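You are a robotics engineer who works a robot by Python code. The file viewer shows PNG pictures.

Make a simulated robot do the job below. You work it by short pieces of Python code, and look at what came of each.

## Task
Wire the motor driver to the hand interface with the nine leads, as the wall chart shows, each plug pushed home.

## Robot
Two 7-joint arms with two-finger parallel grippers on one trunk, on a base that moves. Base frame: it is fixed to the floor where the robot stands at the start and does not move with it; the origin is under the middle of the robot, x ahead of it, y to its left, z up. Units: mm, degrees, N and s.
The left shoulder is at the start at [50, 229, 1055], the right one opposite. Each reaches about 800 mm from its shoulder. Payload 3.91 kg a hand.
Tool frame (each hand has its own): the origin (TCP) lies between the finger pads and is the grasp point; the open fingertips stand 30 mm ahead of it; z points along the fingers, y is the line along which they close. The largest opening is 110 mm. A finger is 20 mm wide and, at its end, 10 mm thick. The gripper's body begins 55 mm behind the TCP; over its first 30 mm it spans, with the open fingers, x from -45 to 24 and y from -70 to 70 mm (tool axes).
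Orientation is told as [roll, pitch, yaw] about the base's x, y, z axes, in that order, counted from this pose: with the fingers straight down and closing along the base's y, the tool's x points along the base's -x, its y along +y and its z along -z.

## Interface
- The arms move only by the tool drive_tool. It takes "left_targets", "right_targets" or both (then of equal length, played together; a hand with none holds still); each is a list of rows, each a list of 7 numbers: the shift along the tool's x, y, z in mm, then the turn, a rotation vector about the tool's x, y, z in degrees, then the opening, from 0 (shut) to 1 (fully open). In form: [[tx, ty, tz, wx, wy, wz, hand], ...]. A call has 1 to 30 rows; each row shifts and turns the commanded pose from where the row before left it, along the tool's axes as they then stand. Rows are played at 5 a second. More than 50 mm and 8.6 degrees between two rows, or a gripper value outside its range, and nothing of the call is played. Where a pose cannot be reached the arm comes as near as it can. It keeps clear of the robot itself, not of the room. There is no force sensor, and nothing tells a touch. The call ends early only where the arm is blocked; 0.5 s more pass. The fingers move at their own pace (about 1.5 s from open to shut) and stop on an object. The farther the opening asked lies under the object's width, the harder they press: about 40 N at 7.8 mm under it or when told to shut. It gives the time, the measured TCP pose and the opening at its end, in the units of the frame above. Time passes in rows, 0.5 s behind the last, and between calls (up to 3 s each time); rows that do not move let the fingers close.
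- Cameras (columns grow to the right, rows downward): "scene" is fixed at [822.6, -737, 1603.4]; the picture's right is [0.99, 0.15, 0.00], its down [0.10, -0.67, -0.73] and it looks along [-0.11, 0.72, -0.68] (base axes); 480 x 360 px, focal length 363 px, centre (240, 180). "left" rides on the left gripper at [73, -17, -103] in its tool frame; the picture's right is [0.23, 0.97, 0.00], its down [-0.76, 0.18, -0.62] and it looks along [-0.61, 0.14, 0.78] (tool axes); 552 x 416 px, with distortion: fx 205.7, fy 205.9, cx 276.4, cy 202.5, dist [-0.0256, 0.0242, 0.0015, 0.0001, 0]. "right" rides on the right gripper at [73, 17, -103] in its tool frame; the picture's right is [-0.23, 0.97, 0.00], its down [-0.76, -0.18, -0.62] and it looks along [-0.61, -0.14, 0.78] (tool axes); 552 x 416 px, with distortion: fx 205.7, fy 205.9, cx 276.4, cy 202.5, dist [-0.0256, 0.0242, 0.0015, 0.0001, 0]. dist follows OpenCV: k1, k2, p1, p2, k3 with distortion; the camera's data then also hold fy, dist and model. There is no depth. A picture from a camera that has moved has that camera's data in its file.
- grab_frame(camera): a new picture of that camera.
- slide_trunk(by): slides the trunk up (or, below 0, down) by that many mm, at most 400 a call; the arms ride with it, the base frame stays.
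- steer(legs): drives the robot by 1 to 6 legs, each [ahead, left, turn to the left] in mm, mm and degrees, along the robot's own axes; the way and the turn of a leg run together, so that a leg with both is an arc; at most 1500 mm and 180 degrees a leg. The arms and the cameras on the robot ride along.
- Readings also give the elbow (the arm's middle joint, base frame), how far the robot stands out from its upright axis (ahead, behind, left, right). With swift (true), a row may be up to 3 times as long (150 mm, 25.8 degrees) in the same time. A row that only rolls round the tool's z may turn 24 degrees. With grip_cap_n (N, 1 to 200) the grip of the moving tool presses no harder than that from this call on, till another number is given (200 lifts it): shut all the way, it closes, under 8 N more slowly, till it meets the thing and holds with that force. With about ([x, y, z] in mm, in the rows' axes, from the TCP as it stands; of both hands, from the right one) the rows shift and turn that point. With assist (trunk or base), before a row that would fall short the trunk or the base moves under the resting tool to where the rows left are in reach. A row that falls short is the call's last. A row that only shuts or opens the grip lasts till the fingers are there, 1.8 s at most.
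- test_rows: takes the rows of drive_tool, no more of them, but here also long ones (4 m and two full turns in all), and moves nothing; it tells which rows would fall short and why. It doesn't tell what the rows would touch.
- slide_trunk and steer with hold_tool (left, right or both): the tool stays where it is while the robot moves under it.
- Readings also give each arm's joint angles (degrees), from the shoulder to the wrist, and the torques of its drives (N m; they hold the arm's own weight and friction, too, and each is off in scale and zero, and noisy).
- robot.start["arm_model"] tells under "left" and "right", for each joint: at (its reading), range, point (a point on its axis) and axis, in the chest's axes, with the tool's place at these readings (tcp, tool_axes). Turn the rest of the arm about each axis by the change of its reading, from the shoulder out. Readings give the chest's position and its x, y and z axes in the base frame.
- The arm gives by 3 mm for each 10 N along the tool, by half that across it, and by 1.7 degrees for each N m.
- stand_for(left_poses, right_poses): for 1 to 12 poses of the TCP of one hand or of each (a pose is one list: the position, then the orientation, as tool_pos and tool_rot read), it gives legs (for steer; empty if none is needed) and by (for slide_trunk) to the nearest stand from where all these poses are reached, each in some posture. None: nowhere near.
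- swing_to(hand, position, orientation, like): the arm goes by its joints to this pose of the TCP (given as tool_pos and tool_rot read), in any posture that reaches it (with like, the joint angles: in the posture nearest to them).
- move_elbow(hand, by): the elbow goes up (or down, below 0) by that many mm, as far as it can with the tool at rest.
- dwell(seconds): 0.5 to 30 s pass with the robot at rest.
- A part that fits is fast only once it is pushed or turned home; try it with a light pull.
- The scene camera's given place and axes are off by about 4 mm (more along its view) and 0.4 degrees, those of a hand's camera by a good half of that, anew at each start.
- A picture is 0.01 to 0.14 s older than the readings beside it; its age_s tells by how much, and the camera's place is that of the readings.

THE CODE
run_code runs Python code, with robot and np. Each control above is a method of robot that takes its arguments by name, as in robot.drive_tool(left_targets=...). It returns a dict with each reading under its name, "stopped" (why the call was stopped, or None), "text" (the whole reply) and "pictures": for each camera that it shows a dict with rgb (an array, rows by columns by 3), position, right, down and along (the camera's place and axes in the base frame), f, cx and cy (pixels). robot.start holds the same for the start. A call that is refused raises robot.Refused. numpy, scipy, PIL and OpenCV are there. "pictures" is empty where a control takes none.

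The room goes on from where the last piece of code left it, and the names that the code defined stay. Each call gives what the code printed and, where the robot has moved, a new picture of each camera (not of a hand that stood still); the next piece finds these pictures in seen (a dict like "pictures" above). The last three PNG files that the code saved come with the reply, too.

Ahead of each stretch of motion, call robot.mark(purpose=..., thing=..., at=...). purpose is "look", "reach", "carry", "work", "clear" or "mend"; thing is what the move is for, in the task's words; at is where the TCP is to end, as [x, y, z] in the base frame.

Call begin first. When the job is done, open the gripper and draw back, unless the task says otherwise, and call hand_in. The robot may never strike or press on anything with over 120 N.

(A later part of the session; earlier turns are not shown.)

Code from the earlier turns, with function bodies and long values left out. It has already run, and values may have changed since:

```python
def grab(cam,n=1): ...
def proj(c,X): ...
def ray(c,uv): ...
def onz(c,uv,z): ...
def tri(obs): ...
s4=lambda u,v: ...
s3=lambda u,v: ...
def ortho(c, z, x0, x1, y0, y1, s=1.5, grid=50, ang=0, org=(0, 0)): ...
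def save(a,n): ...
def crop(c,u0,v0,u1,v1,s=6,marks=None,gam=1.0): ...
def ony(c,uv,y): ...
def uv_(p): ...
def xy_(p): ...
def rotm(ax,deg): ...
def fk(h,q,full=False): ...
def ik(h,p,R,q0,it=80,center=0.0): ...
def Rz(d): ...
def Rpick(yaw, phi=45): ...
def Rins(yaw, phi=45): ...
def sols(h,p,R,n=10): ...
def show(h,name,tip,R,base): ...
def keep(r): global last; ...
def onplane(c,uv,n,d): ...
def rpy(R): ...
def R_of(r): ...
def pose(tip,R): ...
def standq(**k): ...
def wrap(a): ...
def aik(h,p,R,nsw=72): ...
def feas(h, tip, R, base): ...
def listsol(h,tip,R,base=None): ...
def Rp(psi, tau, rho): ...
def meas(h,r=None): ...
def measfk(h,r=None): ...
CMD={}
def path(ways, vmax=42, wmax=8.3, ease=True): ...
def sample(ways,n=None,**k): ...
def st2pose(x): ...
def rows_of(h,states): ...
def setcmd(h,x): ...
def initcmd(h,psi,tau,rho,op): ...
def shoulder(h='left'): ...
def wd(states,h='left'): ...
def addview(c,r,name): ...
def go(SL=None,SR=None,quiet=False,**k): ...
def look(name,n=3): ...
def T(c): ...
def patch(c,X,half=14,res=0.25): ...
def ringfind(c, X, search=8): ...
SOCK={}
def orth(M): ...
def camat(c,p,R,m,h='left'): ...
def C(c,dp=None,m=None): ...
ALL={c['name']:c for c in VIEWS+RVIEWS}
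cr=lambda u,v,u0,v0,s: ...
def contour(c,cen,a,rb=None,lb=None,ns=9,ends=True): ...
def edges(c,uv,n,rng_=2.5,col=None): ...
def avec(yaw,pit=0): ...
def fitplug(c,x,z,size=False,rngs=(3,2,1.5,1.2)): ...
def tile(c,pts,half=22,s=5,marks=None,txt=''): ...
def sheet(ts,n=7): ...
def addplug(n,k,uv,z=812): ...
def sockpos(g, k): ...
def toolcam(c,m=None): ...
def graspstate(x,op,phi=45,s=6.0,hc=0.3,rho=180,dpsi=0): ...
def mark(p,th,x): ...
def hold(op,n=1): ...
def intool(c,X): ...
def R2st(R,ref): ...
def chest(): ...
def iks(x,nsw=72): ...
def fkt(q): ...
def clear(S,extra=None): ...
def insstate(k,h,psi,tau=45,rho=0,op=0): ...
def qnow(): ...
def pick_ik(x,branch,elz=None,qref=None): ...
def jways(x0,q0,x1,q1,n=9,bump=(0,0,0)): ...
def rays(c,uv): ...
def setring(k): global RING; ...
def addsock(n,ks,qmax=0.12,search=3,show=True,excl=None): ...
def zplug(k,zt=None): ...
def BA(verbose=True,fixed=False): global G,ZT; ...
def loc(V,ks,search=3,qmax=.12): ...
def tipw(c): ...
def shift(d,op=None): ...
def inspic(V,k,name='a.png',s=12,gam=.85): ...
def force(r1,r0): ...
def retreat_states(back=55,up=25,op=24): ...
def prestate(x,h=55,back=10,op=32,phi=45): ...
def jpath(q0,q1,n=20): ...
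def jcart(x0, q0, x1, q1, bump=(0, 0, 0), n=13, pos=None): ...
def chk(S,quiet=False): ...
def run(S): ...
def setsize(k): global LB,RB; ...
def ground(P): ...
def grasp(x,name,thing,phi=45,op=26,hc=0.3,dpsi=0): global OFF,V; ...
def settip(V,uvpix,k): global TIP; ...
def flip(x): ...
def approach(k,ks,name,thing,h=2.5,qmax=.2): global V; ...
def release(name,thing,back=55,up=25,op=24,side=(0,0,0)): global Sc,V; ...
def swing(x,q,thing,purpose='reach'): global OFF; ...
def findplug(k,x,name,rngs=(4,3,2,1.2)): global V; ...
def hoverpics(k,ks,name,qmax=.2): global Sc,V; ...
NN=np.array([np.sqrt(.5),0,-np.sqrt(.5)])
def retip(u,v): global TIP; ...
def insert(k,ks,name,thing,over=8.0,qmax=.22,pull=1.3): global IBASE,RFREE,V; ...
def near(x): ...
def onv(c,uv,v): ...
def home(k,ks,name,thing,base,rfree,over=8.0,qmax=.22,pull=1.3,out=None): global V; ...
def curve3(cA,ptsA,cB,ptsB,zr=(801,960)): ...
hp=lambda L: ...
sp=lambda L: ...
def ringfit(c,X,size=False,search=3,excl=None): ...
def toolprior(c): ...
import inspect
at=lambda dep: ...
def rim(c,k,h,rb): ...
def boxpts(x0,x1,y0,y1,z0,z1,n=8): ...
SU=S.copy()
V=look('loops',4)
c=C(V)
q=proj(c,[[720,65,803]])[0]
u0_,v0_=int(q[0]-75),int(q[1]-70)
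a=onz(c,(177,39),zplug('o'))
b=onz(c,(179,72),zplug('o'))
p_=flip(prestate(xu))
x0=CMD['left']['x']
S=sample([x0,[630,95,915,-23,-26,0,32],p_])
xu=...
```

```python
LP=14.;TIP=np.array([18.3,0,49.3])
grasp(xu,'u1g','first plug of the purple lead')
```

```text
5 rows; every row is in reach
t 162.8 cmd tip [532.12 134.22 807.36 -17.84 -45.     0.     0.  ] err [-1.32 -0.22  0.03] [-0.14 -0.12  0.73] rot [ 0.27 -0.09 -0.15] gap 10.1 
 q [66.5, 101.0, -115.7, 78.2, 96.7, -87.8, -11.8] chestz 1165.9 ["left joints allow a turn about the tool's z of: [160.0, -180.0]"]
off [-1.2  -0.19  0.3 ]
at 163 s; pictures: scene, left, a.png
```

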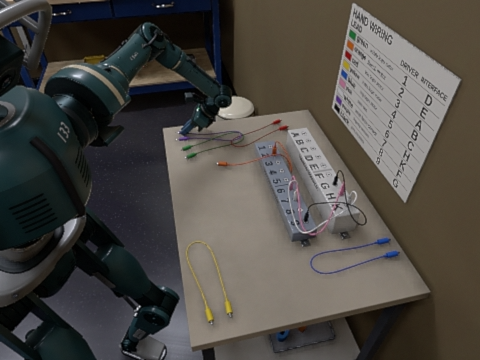

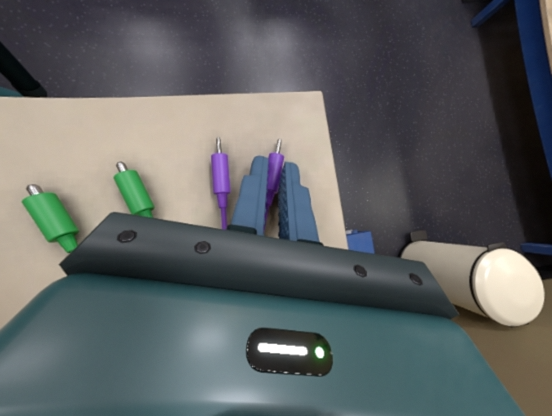

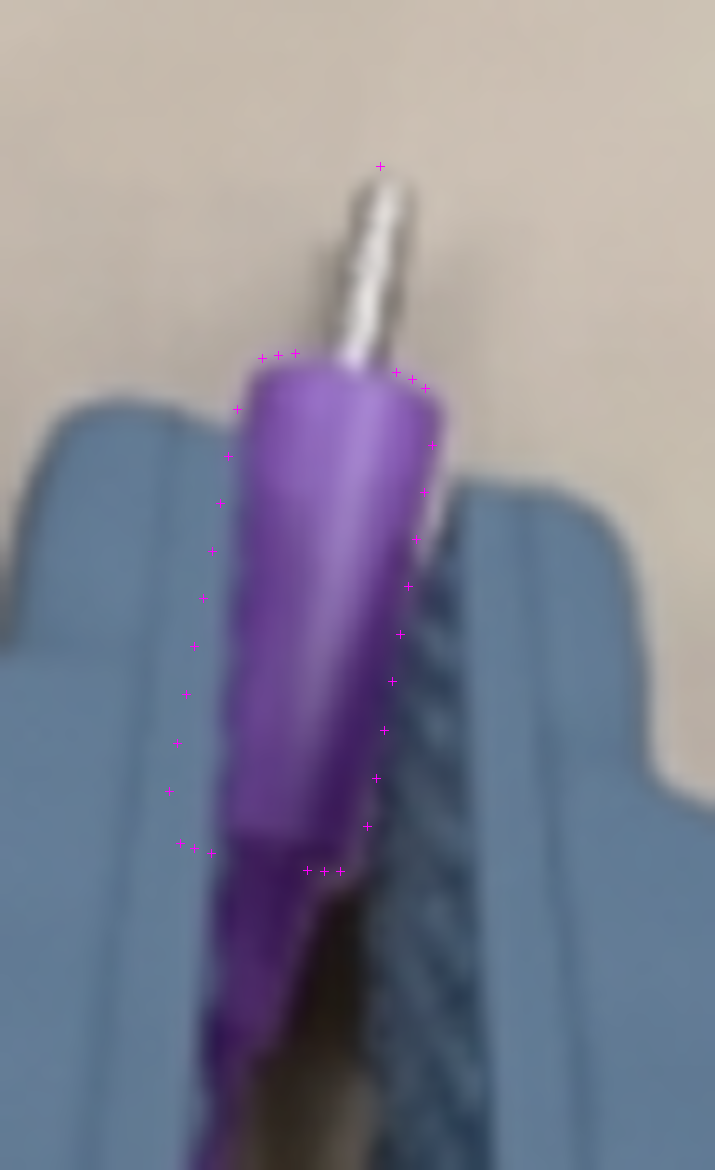

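```python
settip(V,cr(387,177,250,125,13),'u');print(NN@TIP)
x0=CMD['left']['x']
S=sample([x0,x0+[6,0,55,0,2,0,0],[590,120,960,-18,-33,0,0],[665,100,1060,-18,-15,0,0],[705,75,1200,-18,8,0,0]],vmax=34);print(clear(S,TIP),wd(S))
if chk(S):
    mark('carry','purple lead',S[-1]);run(S);Sc=grab('scene',2);save(crop(Sc,150,0,350,200,7),'b.png')
```

```text
TIP [17.86  0.54 49.06]
-22.05935870801231
[32, 65, 96, 125, 152, 178, 201, 226, 254, 283, 314, 345, 377] [486 477 472 471 473 478 485 492 497 502 507 512 517]
13 rows; every row is in reach
t 165.9 cmd tip [ 705.   75. 1200.  -18.    8.    0.    0.] err [-0.16 -0.57  1.39] [ 0.26 -0.23  0.95] rot [-0.09  0.03 -0.11] gap 10.1 
 q [38.6, 125.0, -30.5, 71.6, 115.3, -102.6, -19.4] chestz 1165.6 ["left joints allow a turn about the tool's z of: [150.0, -210.0]"]
at 167 s; pictures: scene, left, b.png
```

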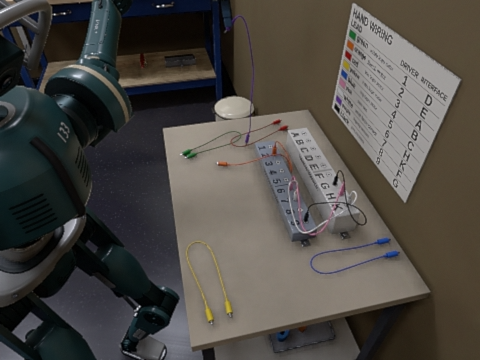

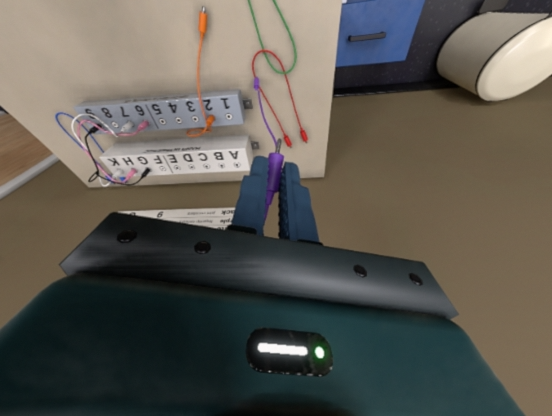

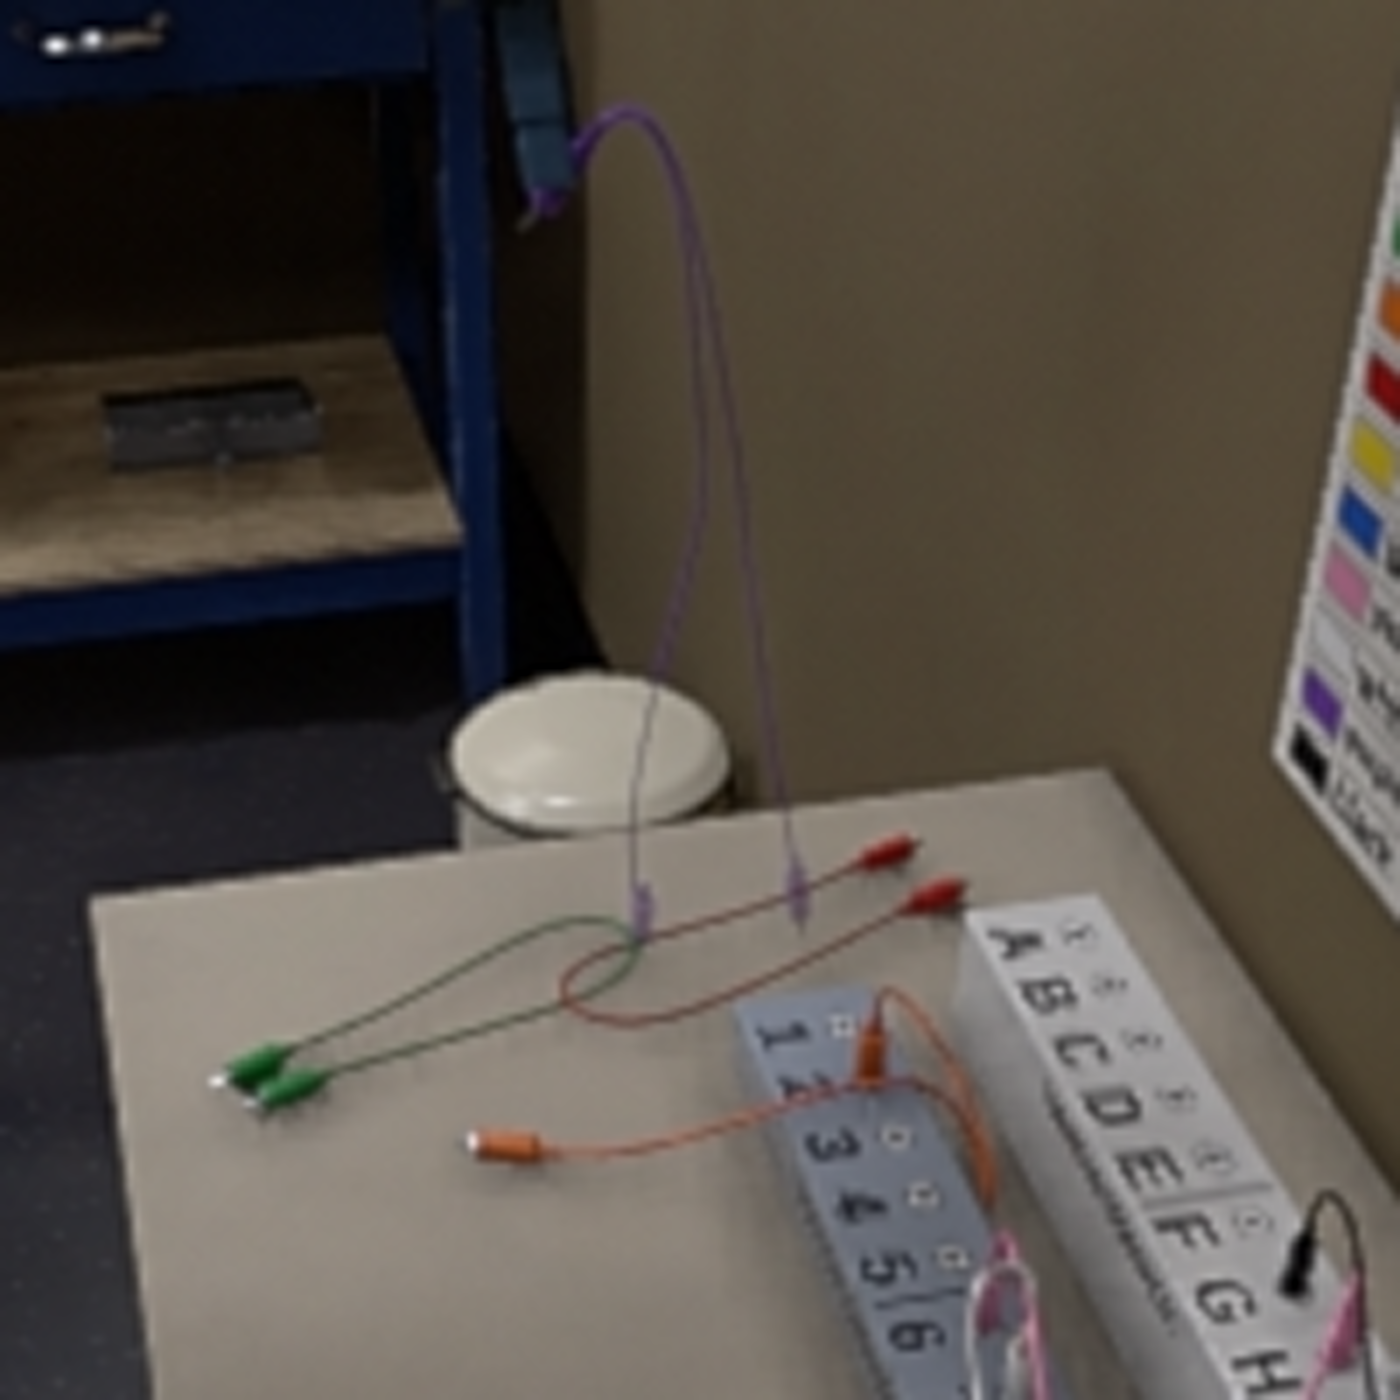

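```python
fr=[grab('scene',1) for i in range(4)]
save(np.hstack([crop(f,215,0,285,160,6,None,.7) for f in fr]),'a.png')
cs=C(fr[0])
for z in (810,830,850,870): print(z,proj(cs,[[770,75,z],[770,50,z]]).tolist())
```

```text
810 [[248.747674593427, 132.21338873930114], [250.42319929233358, 136.15351683975615]]
830 [[248.83217490456164, 127.69822734688782], [250.52644004797102, 131.61792717190446]]
850 [[248.91844320397894, 123.08859585929034], [250.63187076470908, 126.9861277768038]]
870 [[249.00653556534988, 118.38149805470627], [250.7395618702715, 122.25502461223854]]
at 169 s; pictures: a.png
```

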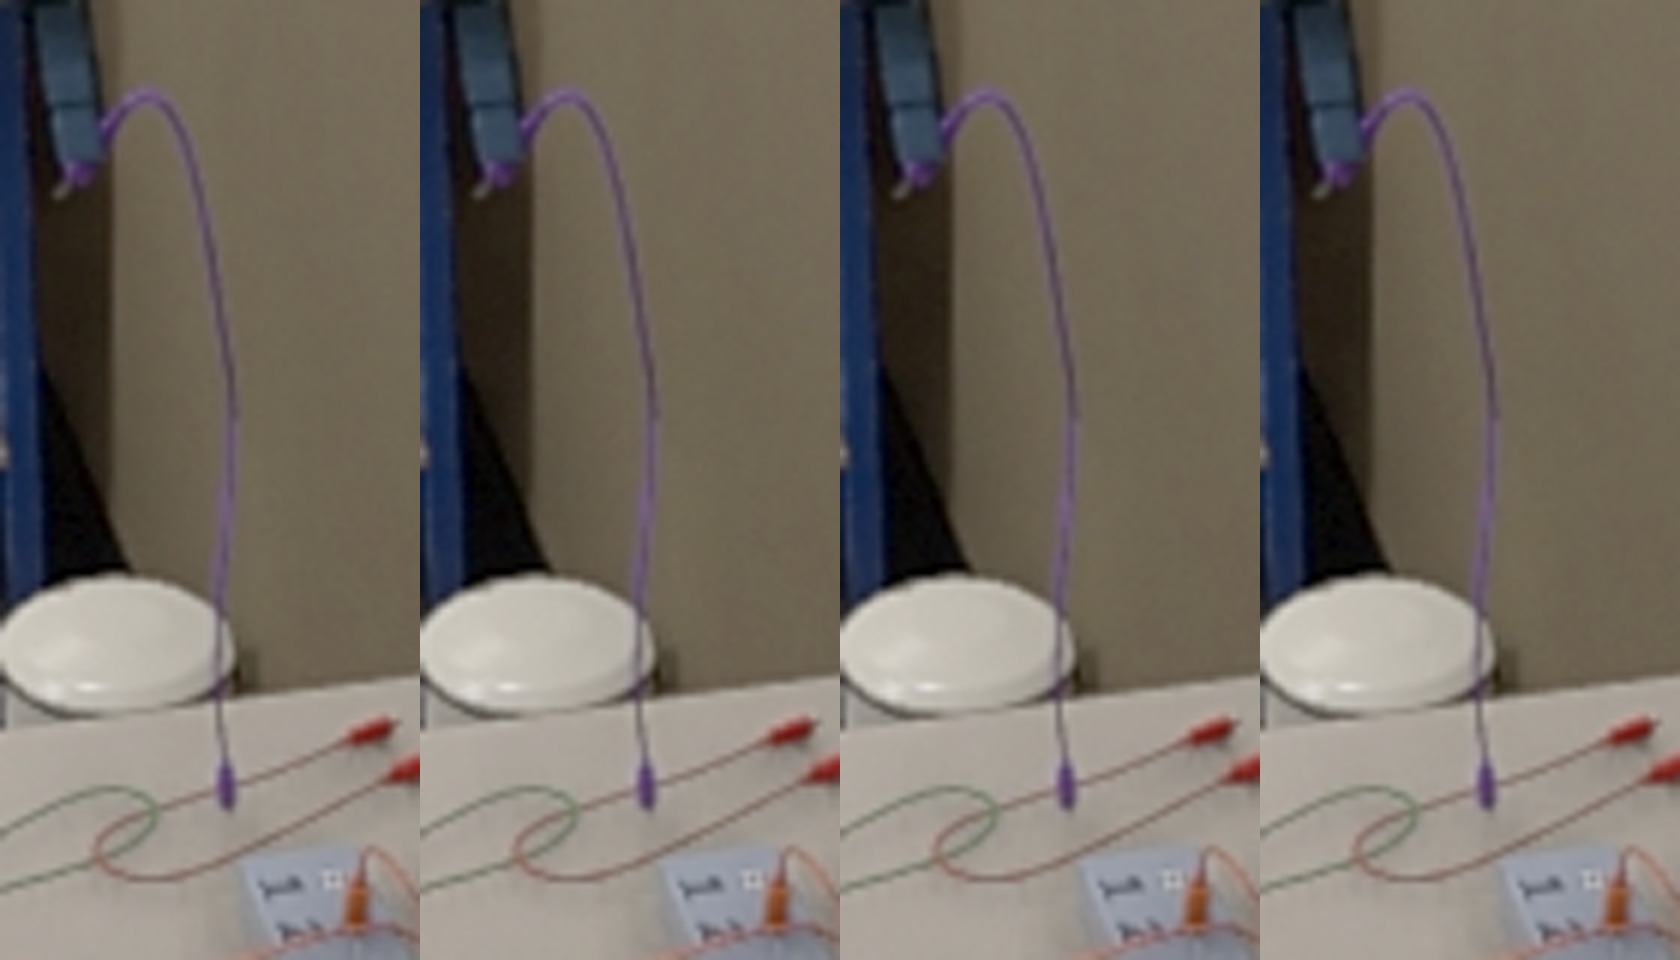

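```python
V=look('uhang',1);c=C(V);save(crop(V,220,50,310,160,10,None,.8),'a.png')
m=(V['rgb'][50:135,220:310].astype(int));pur=(m[...,2]>m[...,1]+35)&(m[...,0]>m[...,1]+10);ys,xs_=np.nonzero(pur);print(ys.min()+50,xs_[ys<ys.min()+8].mean()+220)
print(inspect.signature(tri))
```

```text
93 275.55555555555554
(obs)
at 169 s; pictures: a.png
```

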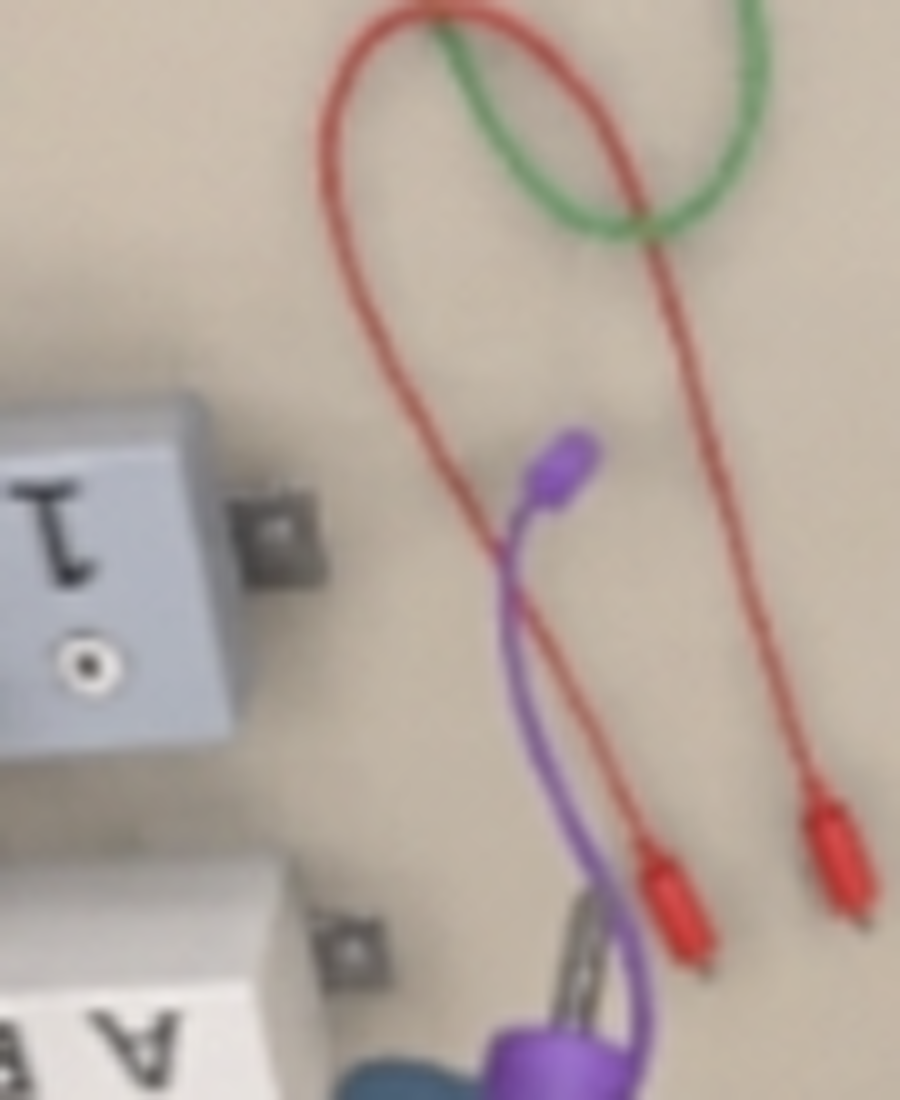

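```python
print(tri([(c,cr(562,470,220,50,10)),(cs,cr(227,787,215,0,6))]))
OFF=np.array([-.5,-.5,1.2]);e=insstate('8',6,-5);print(e)
x0=CMD['left']['x']
W1=[x0,[650,-30,1228,-18,8,0,0],[590,-220,1225,-14,8,0,0],[565,-370,1190,-8,10,0,0],[590,-400,1110,-5,20,0,0],[690,-380,1020,-5,36,0,0],e+[-20,-4,95,0,0,0,0],e+[6,0,55,0,0,0,0]]
S=sample(W1,vmax=38);print(clear(S,TIP),wd(S));chk(S);print(S.round()[:,:5].tolist())
```

```text
(array([778.75,  55.27, 828.91]), [array([-0. , -0.2]), array([ 0.1, -0. ])])
[ 808.47 -354.6   871.21   -5.     45.      0.      0.  ]
[389, 399, 405, 405, 405, 404, 404, 403, 401, 397, 390, 380, 359, 325, 290, 258, 231, 208, 187, 171, 115, 92, 59] [494 472 449 426 405 386 371 361 354 349 347 346 340 320 299 281 272 272 278 292 311 336 358]
23 rows; every row is in reach
[[687.0, 44.0, 1212.0, -18.0, 8.0], [669.0, 12.0, 1222.0, -18.0, 8.0], [654.0, -21.0, 1228.0, -18.0, 8.0], [640.0, -56.0, 1228.0, -18.0, 8.0], [627.0, -92.0, 1228.0, -17.0, 8.0], [615.0, -128.0, 1227.0, -17.0, 8.0], [604.0, -164.0, 1226.0, -16.0, 8.0], [595.0, -200.0, 1226.0, -15.0, 8.0], [586.0, -237.0, 1224.0, -14.0, 8.0], [579.0, -273.0, 1220.0, -12.0, 8.0], [573.0, -310.0, 1213.0, -11.0, 9.0], [567.0, -346.0, 1203.0, -9.0, 9.0], [566.0, -376.0, 1183.0, -7.0, 11.0], [575.0, -392.0, 1150.0, -6.0, 15.0], [588.0, -400.0, 1115.0, -5.0, 19.0], [609.0, -398.0, 1084.0, -5.0, 24.0], [637.0, -392.0, 1058.0, -5.0, 29.0], [667.0, -385.0, 1036.0, -5.0, 33.0], [699.0, -378.0, 1014.0, -5.0, 37.0], [733.0, -370.0, 998.0, -5.0, 41.0], [767.0, -363.0, 982.0, -5.0, 44.0], [795.0, -357.0, 959.0, -5.0, 45.0], [814.0, -355.0, 926.0, -5.0, 45.0]]
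at 169 s; pictures: scene
```

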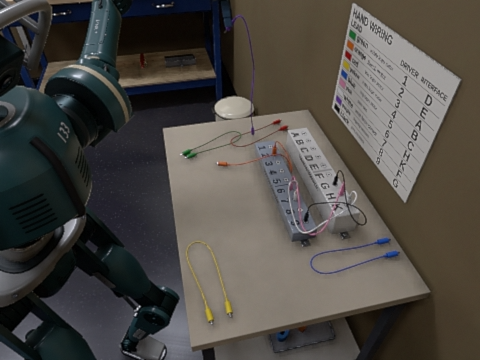

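```python
W1=[x0,[685,45,1250,-18,10,0,0],[605,-150,1255,-15,10,0,0],[560,-340,1235,-10,10,0,0],[560,-410,1190,-7,12,0,0],[610,-420,1115,-5,22,0,0],[700,-395,1025,-5,37,0,0],e+[-18,-6,100,0,0,0,0],e+[6,0,62,0,0,0,0]]
S=sample(W1,vmax=36);print(clear(S,TIP),wd(S))
if chk(S):
    mark('carry','first plug of the purple lead to socket 8',e);run(S);Sc=grab('scene',1);V=look('u8a',2);c=loc(V,'458',qmax=.2);print(tipw(c)-SOCK['8'])
    save(crop(Sc,200,130,390,310,7),'b.png');save(crop(V,170,20,400,220,6),'a.png')
```

```text
[409, 427, 429, 430, 431, 431, 432, 432, 430, 428, 424, 419, 413, 402, 382, 351, 320, 292, 263, 237, 212, 191, 175, 120, 97, 66] [518 505 480 457 436 417 400 387 375 367 361 359 361 364 362 346 331 318 305 294 289 292 301 316 336 356]
26 rows; every row is in reach
t 175.1 cmd tip [ 814.47 -354.6   933.21   -5.     45.      0.      0.  ] err [-0.27 -0.3   1.37] [0.46 0.08 0.5 ] rot [ 0.08  0.09 -0.43] gap 10.0 
 q [-53.4, 128.6, 27.5, 116.1, 42.4, -56.0, 111.3] chestz 1164.7 ["left joints allow a turn about the tool's z of: [300.0, -70.0]"]
u8a 4(0.3,-0.5 q0.07) 5(0.1,-0.5 q0.06) 8(-0.1,-0.7 q0.16)
  dp [ 0.04  0.69 -0.02 -0.03 -0.    0.05] res px 0.07
[ 6.6   0.63 67.34]
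at 175 s; pictures: scene, left, b.png, a.png
```

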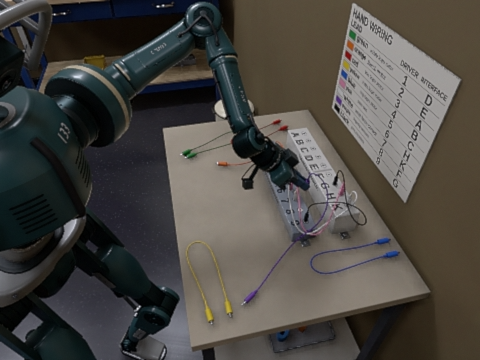

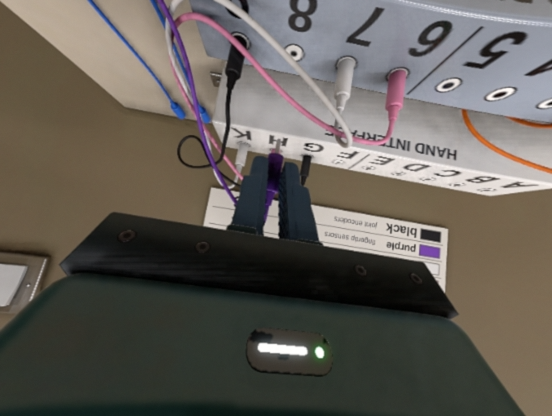

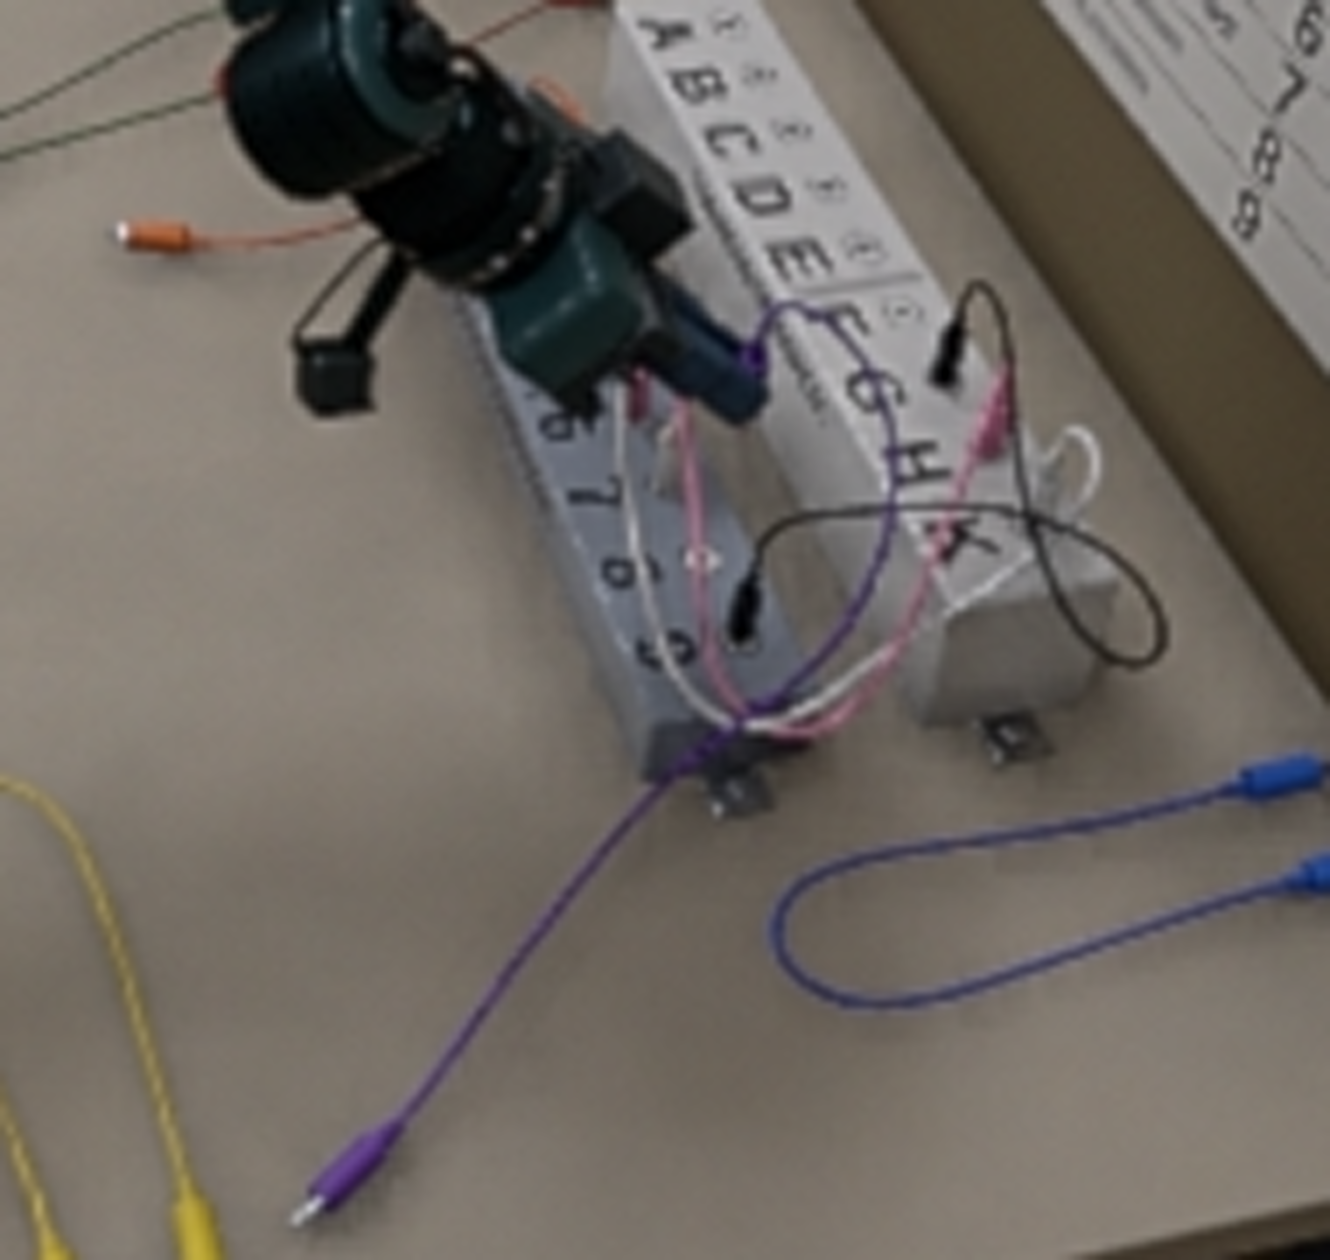

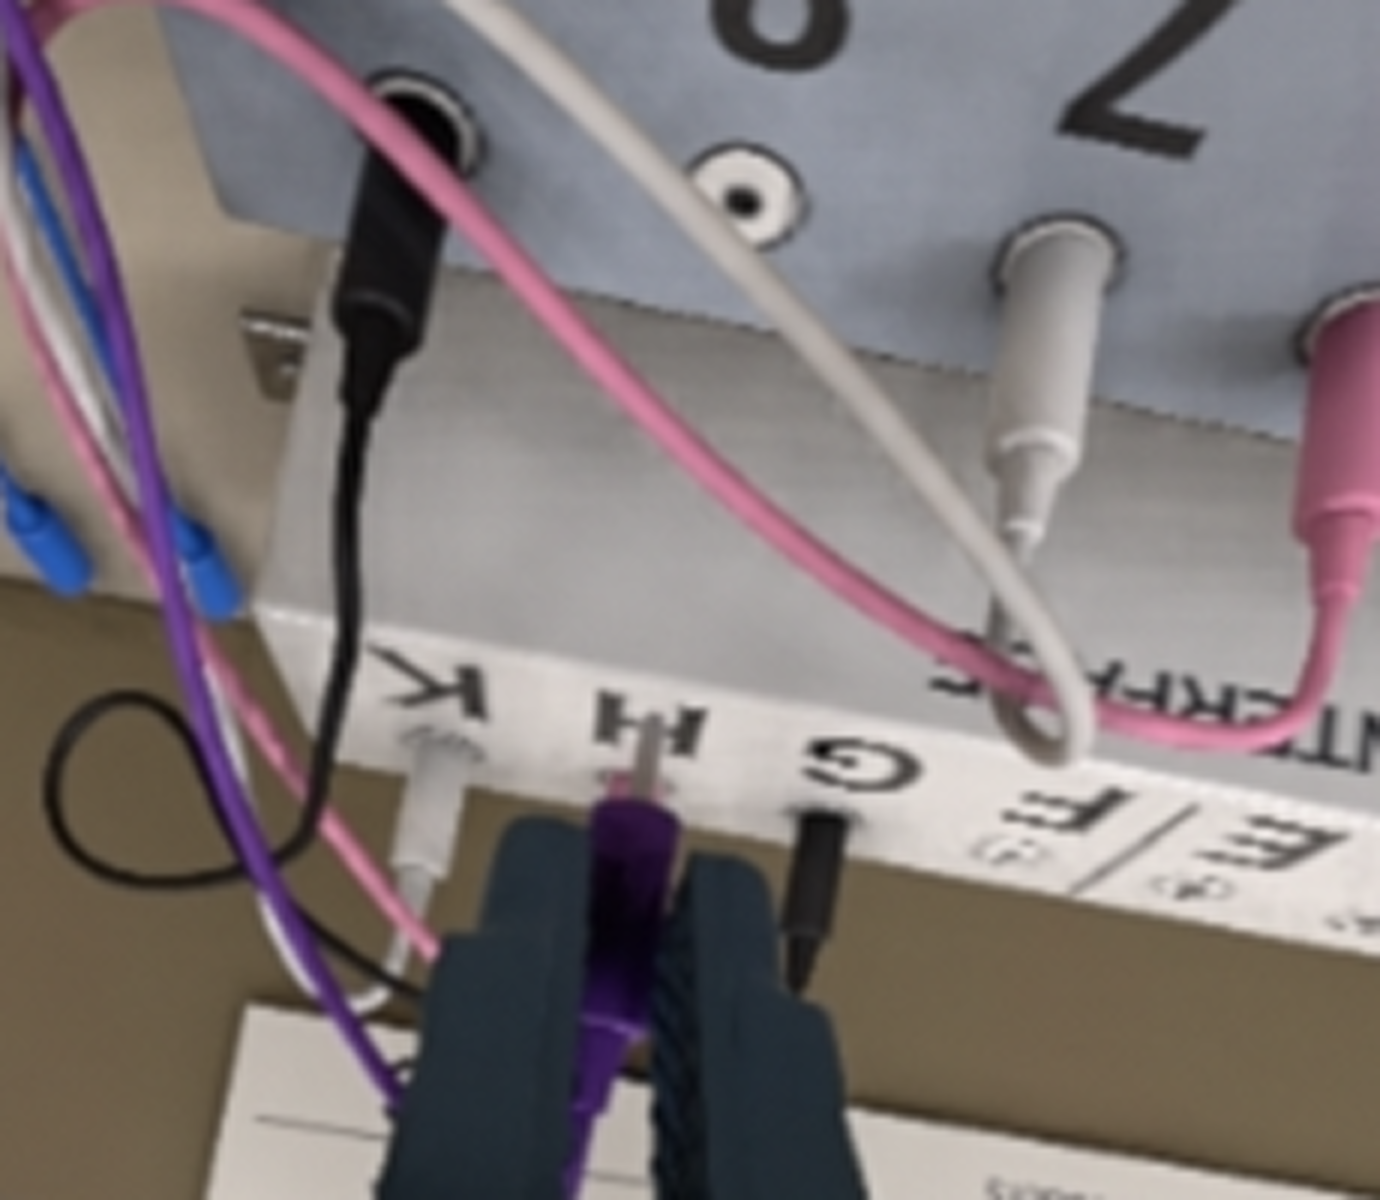

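```python
OFF=c['tp']-CMD['left']['p'];print(OFF);e=insstate('8',6,-5);x0=CMD['left']['x']
S=np.vstack([sample([x0,e+[6,0,28,0,0,0,0],e+[1,0,7,0,0,0,0]],vmax=22),e])
mark('carry','first plug of the purple lead to socket 8',e);go(S);hoverpics('8','458','u8h')
```

```text
[0.18 0.22 0.57]
t 176.5 cmd tip [ 807.79 -355.31  871.84   -5.     45.      0.      0.  ] err [-0.31 -1.86  1.34] [-1.11 -1.89  0.7 ] rot [ 0.08  0.09 -0.43] gap 10.0 
 q [-65.0, 131.5, 28.5, 113.1, 32.5, -55.9, 121.4] chestz 1165.3 ["left joints allow a turn about the tool's z of: [310.0, -50.0]"]
u8h 4(-0.2,0.2 q0.07) 5(-0.1,0.4 q0.07) 8(-0.5,0.4 q0.07)
  dp [ 0.08 -0.38  0.16 -0.03 -0.    0.02] res px 0.08
tip-socket [-0.27 -1.84  6.71] off [-0.   -1.53  1.32]
at 177 s; pictures: scene, left, a.png, b.png
```

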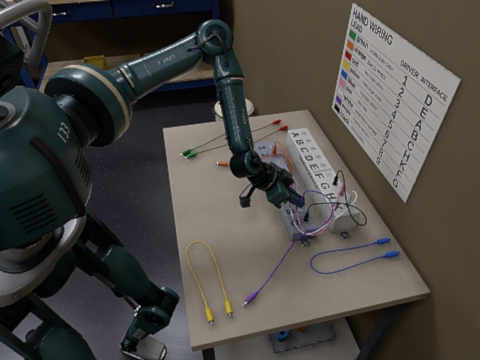

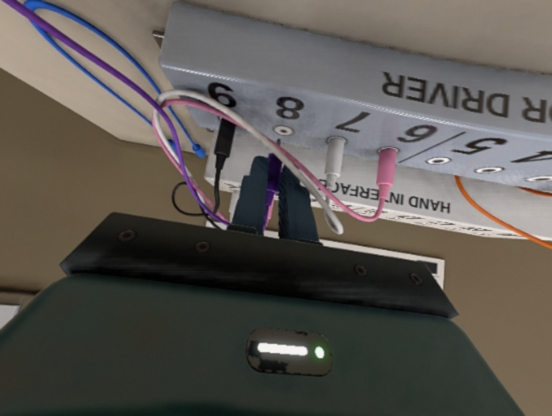

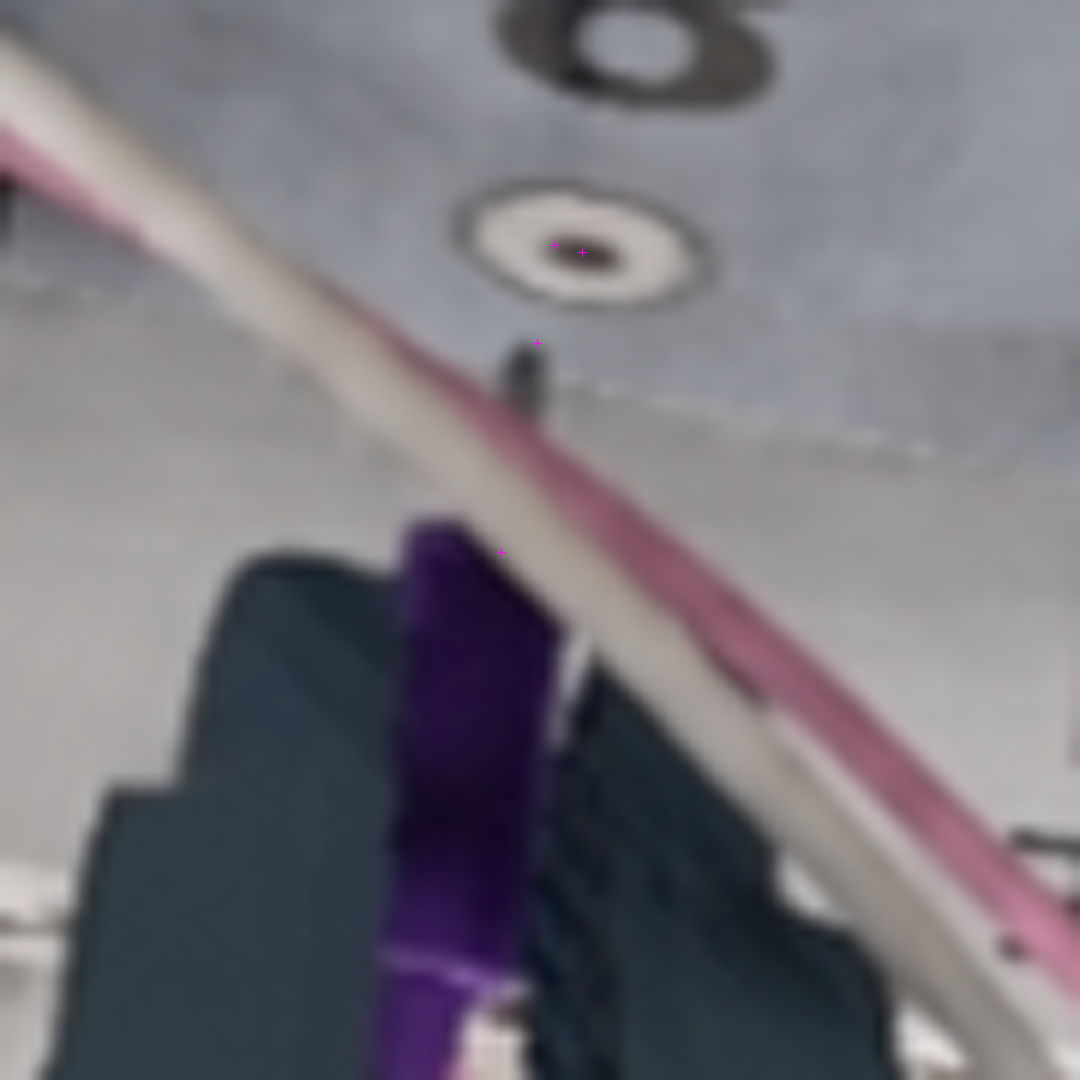

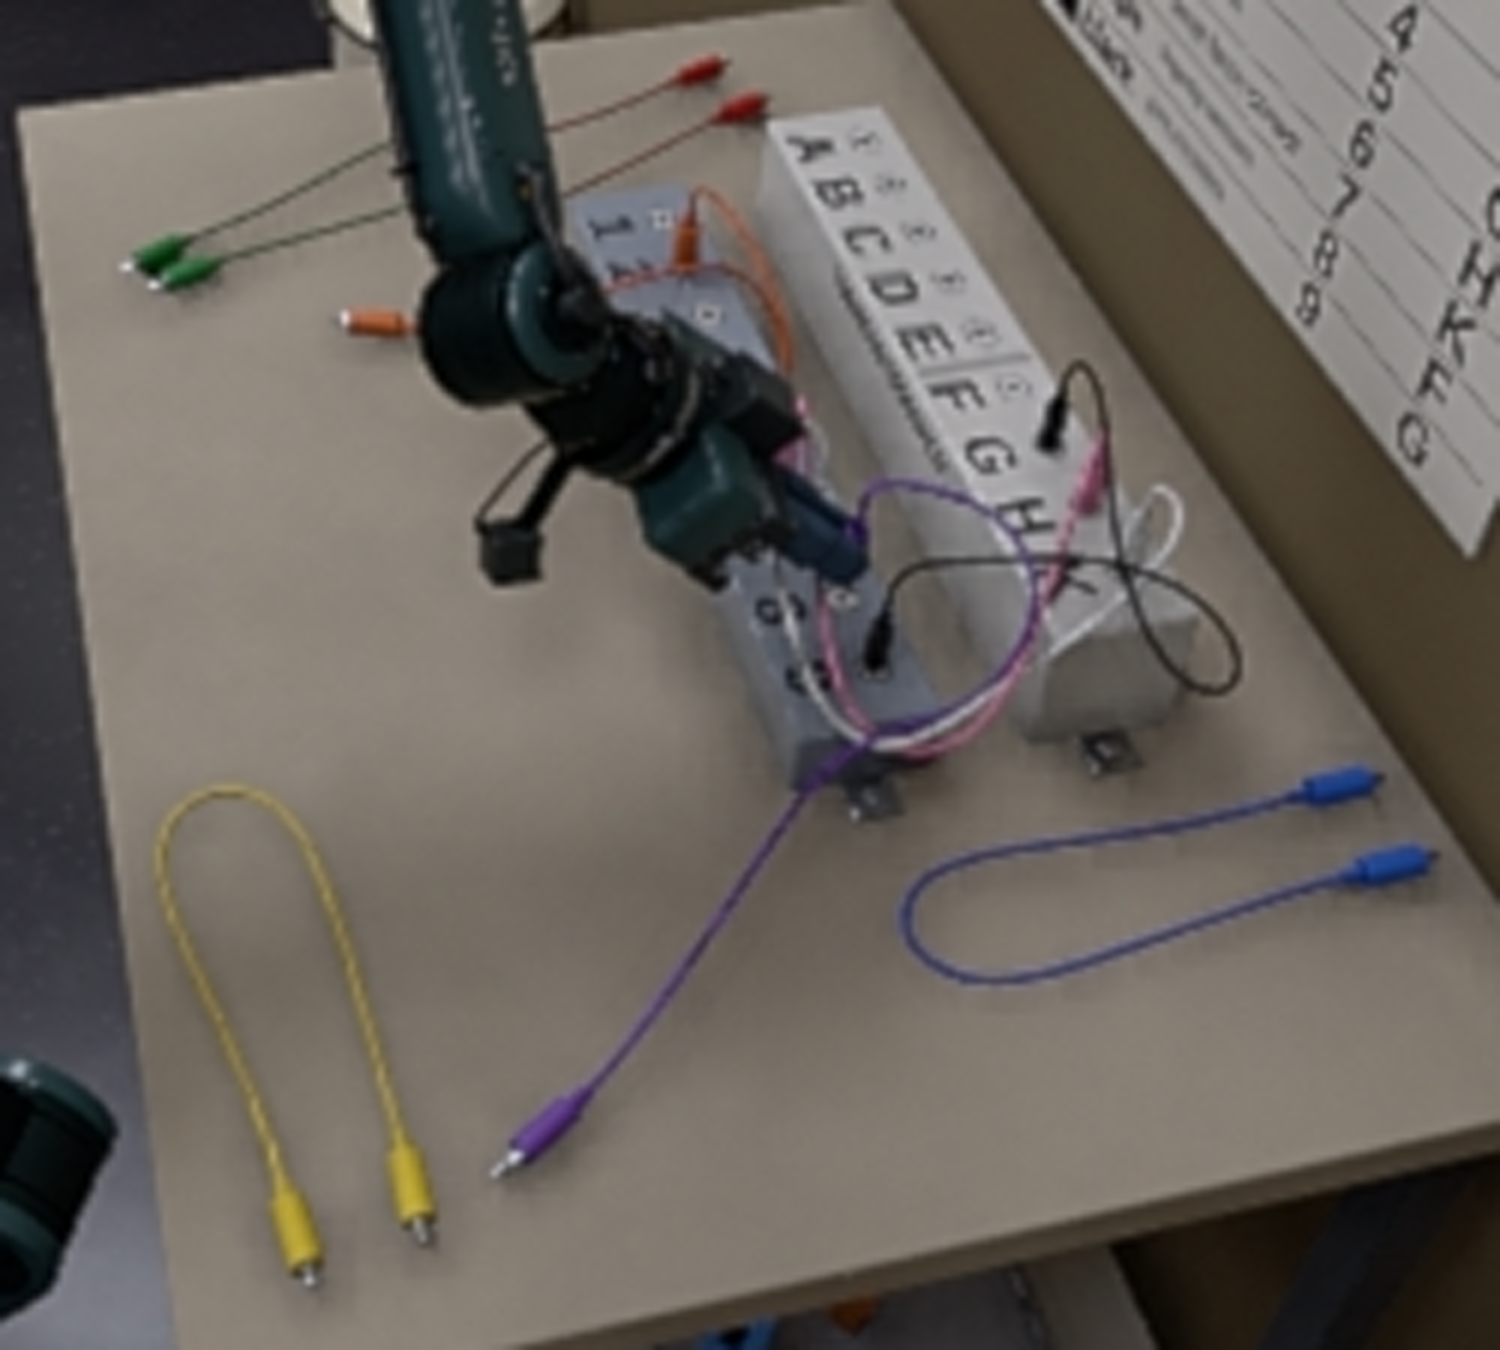

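```python
retip(529,342);d=tipw(C(V))-SOCK['8'];print(d)
t_=shift(-d+[0,0,3.0]);mark('carry','first plug of the purple lead to socket 8',t_);go(np.array([t_]));V=look('u8h2',2);c=loc(V,'458',qmax=.2);print(tipw(c)-SOCK['8']);inspic(V,'8')
```

```text
TIP [17.84  0.01 49.03] perp -22.059358708012336 along 47.28650022209852
[-0.32 -2.37  6.74]
t 177.1 cmd tip [ 808.1  -352.95  868.1    -5.     45.      0.      0.  ] err [0.07 0.23 0.09] [-0.53 -1.01  0.31] rot [ 0.01  0.1  -0.4 ] gap 10.0 
 q [-65.5, 131.1, 28.3, 112.8, 31.8, -55.5, 121.6] chestz 1165.2 ["left joints allow a turn about the tool's z of: [310.0, -50.0]"]
u8h2 4(-1.4,-1.7 q0.07) 5(-1.5,-1.4 q0.07) 8(-1.7,0.0 q0.12)
  dp [-0.13 -0.02  0.83 -0.02 -0.    0.02] res px 0.05
[0.19 0.76 2.75]
at 177 s; pictures: scene, left, a.png
```

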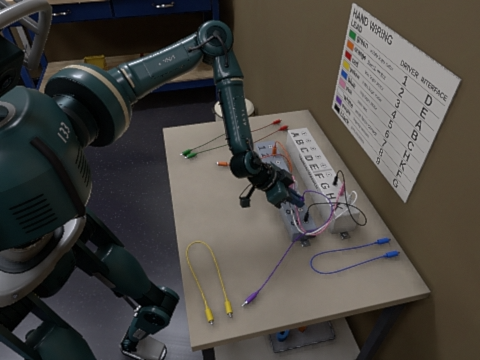

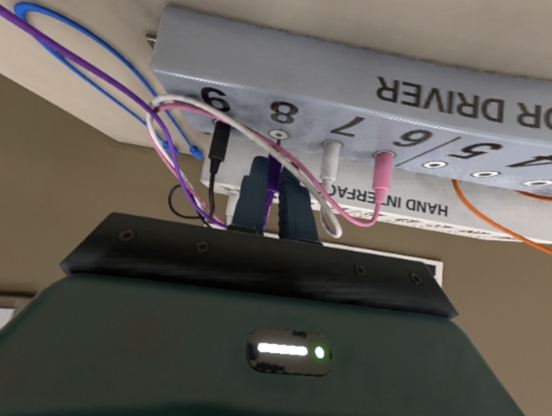

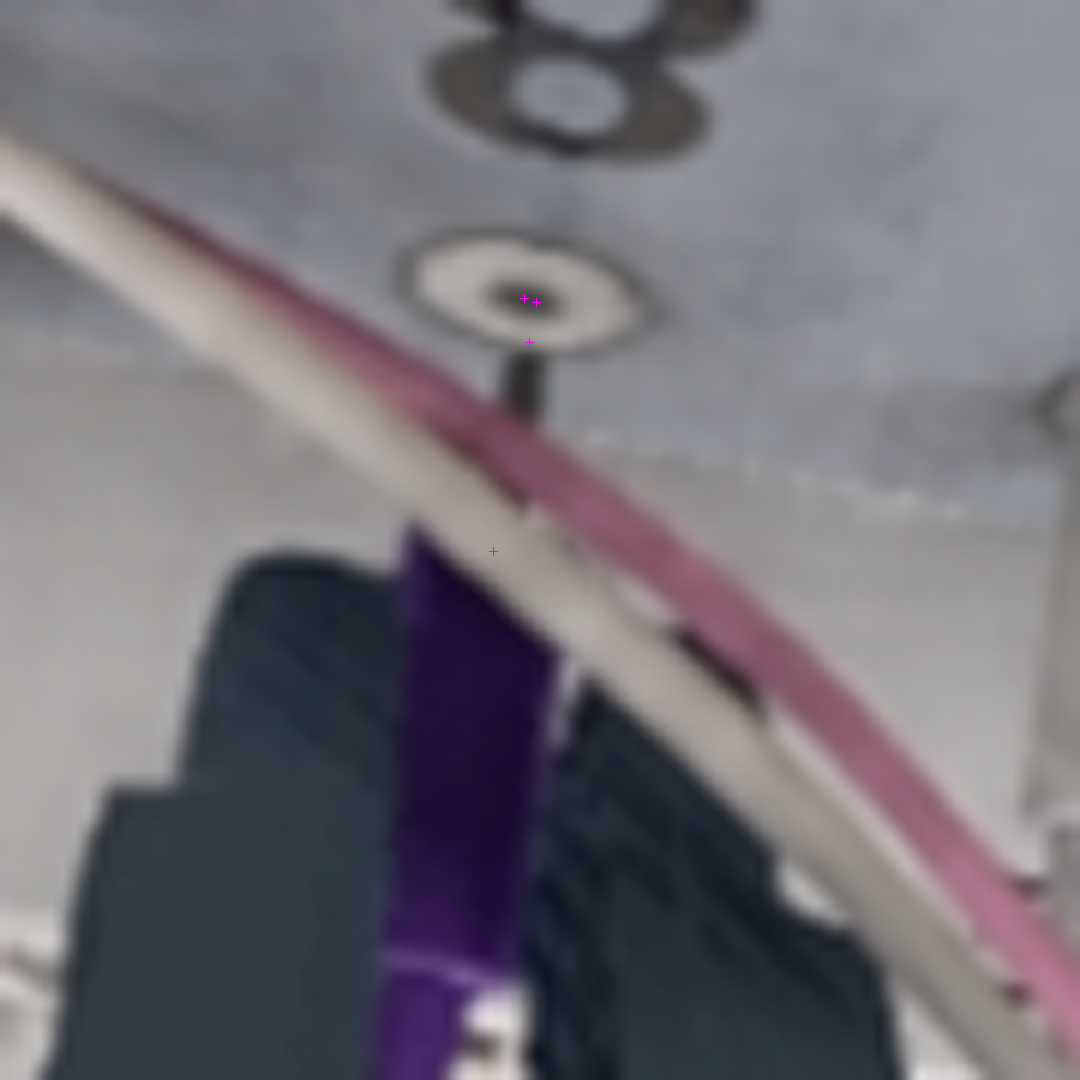

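```python
def insert(k,ks,name,thing,over=8.0,qmax=.22,pull=1.3,aim=(0,0)):
    global V,IBASE,RFREE
    RFREE=V['r'];d=tipw(C(V))-SOCK[k]-np.r_[aim,0];IBASE=base=shift(-d);at=lambda dep:base-np.array([0,0,dep,0,0,0,0])
    mark('work',thing,at(LP))
    go(np.array([at(-min(d[2],3.0)*.6),at(0.5),at(3.5),at(7)]));V=look(name+'i',2);c=loc(V,ks,qmax=qmax);e=tipw(c)-SOCK[k];print('IN',e,force(last,RFREE));a=inspic(V,k,s=7)
    if e[2]<-3.0: home(k,ks,name,thing,base,RFREE,over,qmax,pull,[a])
    else: inspic(V,k,s=12)
insert('8','345','u8','purple plug in socket 8',over=9,aim=(0,.3))
```

```text
t 178.4 cmd tip [ 807.92 -353.41  858.35   -5.     45.      0.      0.  ] err [-0.37 -0.89  2.93] [-1.39 -1.84  3.62] rot [-0.01 -0.1  -0.3 ] gap 10.4 
 q [-66.5, 132.1, 27.7, 112.4, 30.3, -55.2, 123.8] chestz 1165.4 ["left joints allow a turn about the tool's z of: [310.0, -40.0]"]
u8i 3(0.4,0.8 q0.14) 4(0.0,0.3 q0.11) 5(0.5,0.5 q0.08)
  dp [ 0.2   0.04 -0.23  0.   -0.   -0.01] res px 0.13
IN [-0.45 -0.12 -5.8 ] [ 0.94  0.79 -4.27]
t 179.6 cmd tip [ 807.92 -353.41  842.35   -5.     45.      0.      0.  ] err [-0.48 -1.71 10.03] [-0.38 -2.05  9.88] rot [-0.02 -1.   -0.13] gap 10.6 
 q [-65.8, 138.0, 21.8, 111.2, 28.2, -53.2, 132.4] chestz 1166.0 ["left joints allow a turn about the tool's z of: [310.0, -40.0]"]
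u8s 3(-0.1,-0.2 q0.18) 4(-0.1,-0.3 q0.13) 5(-0.7,-0.9 q0.14)
  dp [ 0.26  0.59  0.07 -0.03 -0.   -0.01] res px 0.16
PRESS [ -0.11  -0.25 -13.77] [  1.79  -1.22 -15.99]
t 180.4 cmd tip [ 807.92 -353.41  852.65   -5.     45.      0.      0.  ] err [ 0.93 -0.87  1.03] [-0.57  0.17 -0.42] rot [ 0.04  0.4  -0.3 ] gap 10.6 
 q [-64.7, 137.6, 21.4, 111.5, 29.7, -51.9, 130.9] chestz 1165.6 ["left joints allow a turn about the tool's z of: [310.0, -40.0]"]
u8p 3(1.7,3.0 q0.17) 4(-0.1,0.4 q0.17) 5(0.8,1.0 q0.10)
  dp [ 0.34 -0.01 -0.31 -0.04 -0.   -0.01] res px 0.41
PULL [  0.42   0.57 -14.01] [-1.12  1.98  4.78]
at 180 s; pictures: scene, left, a.png
```

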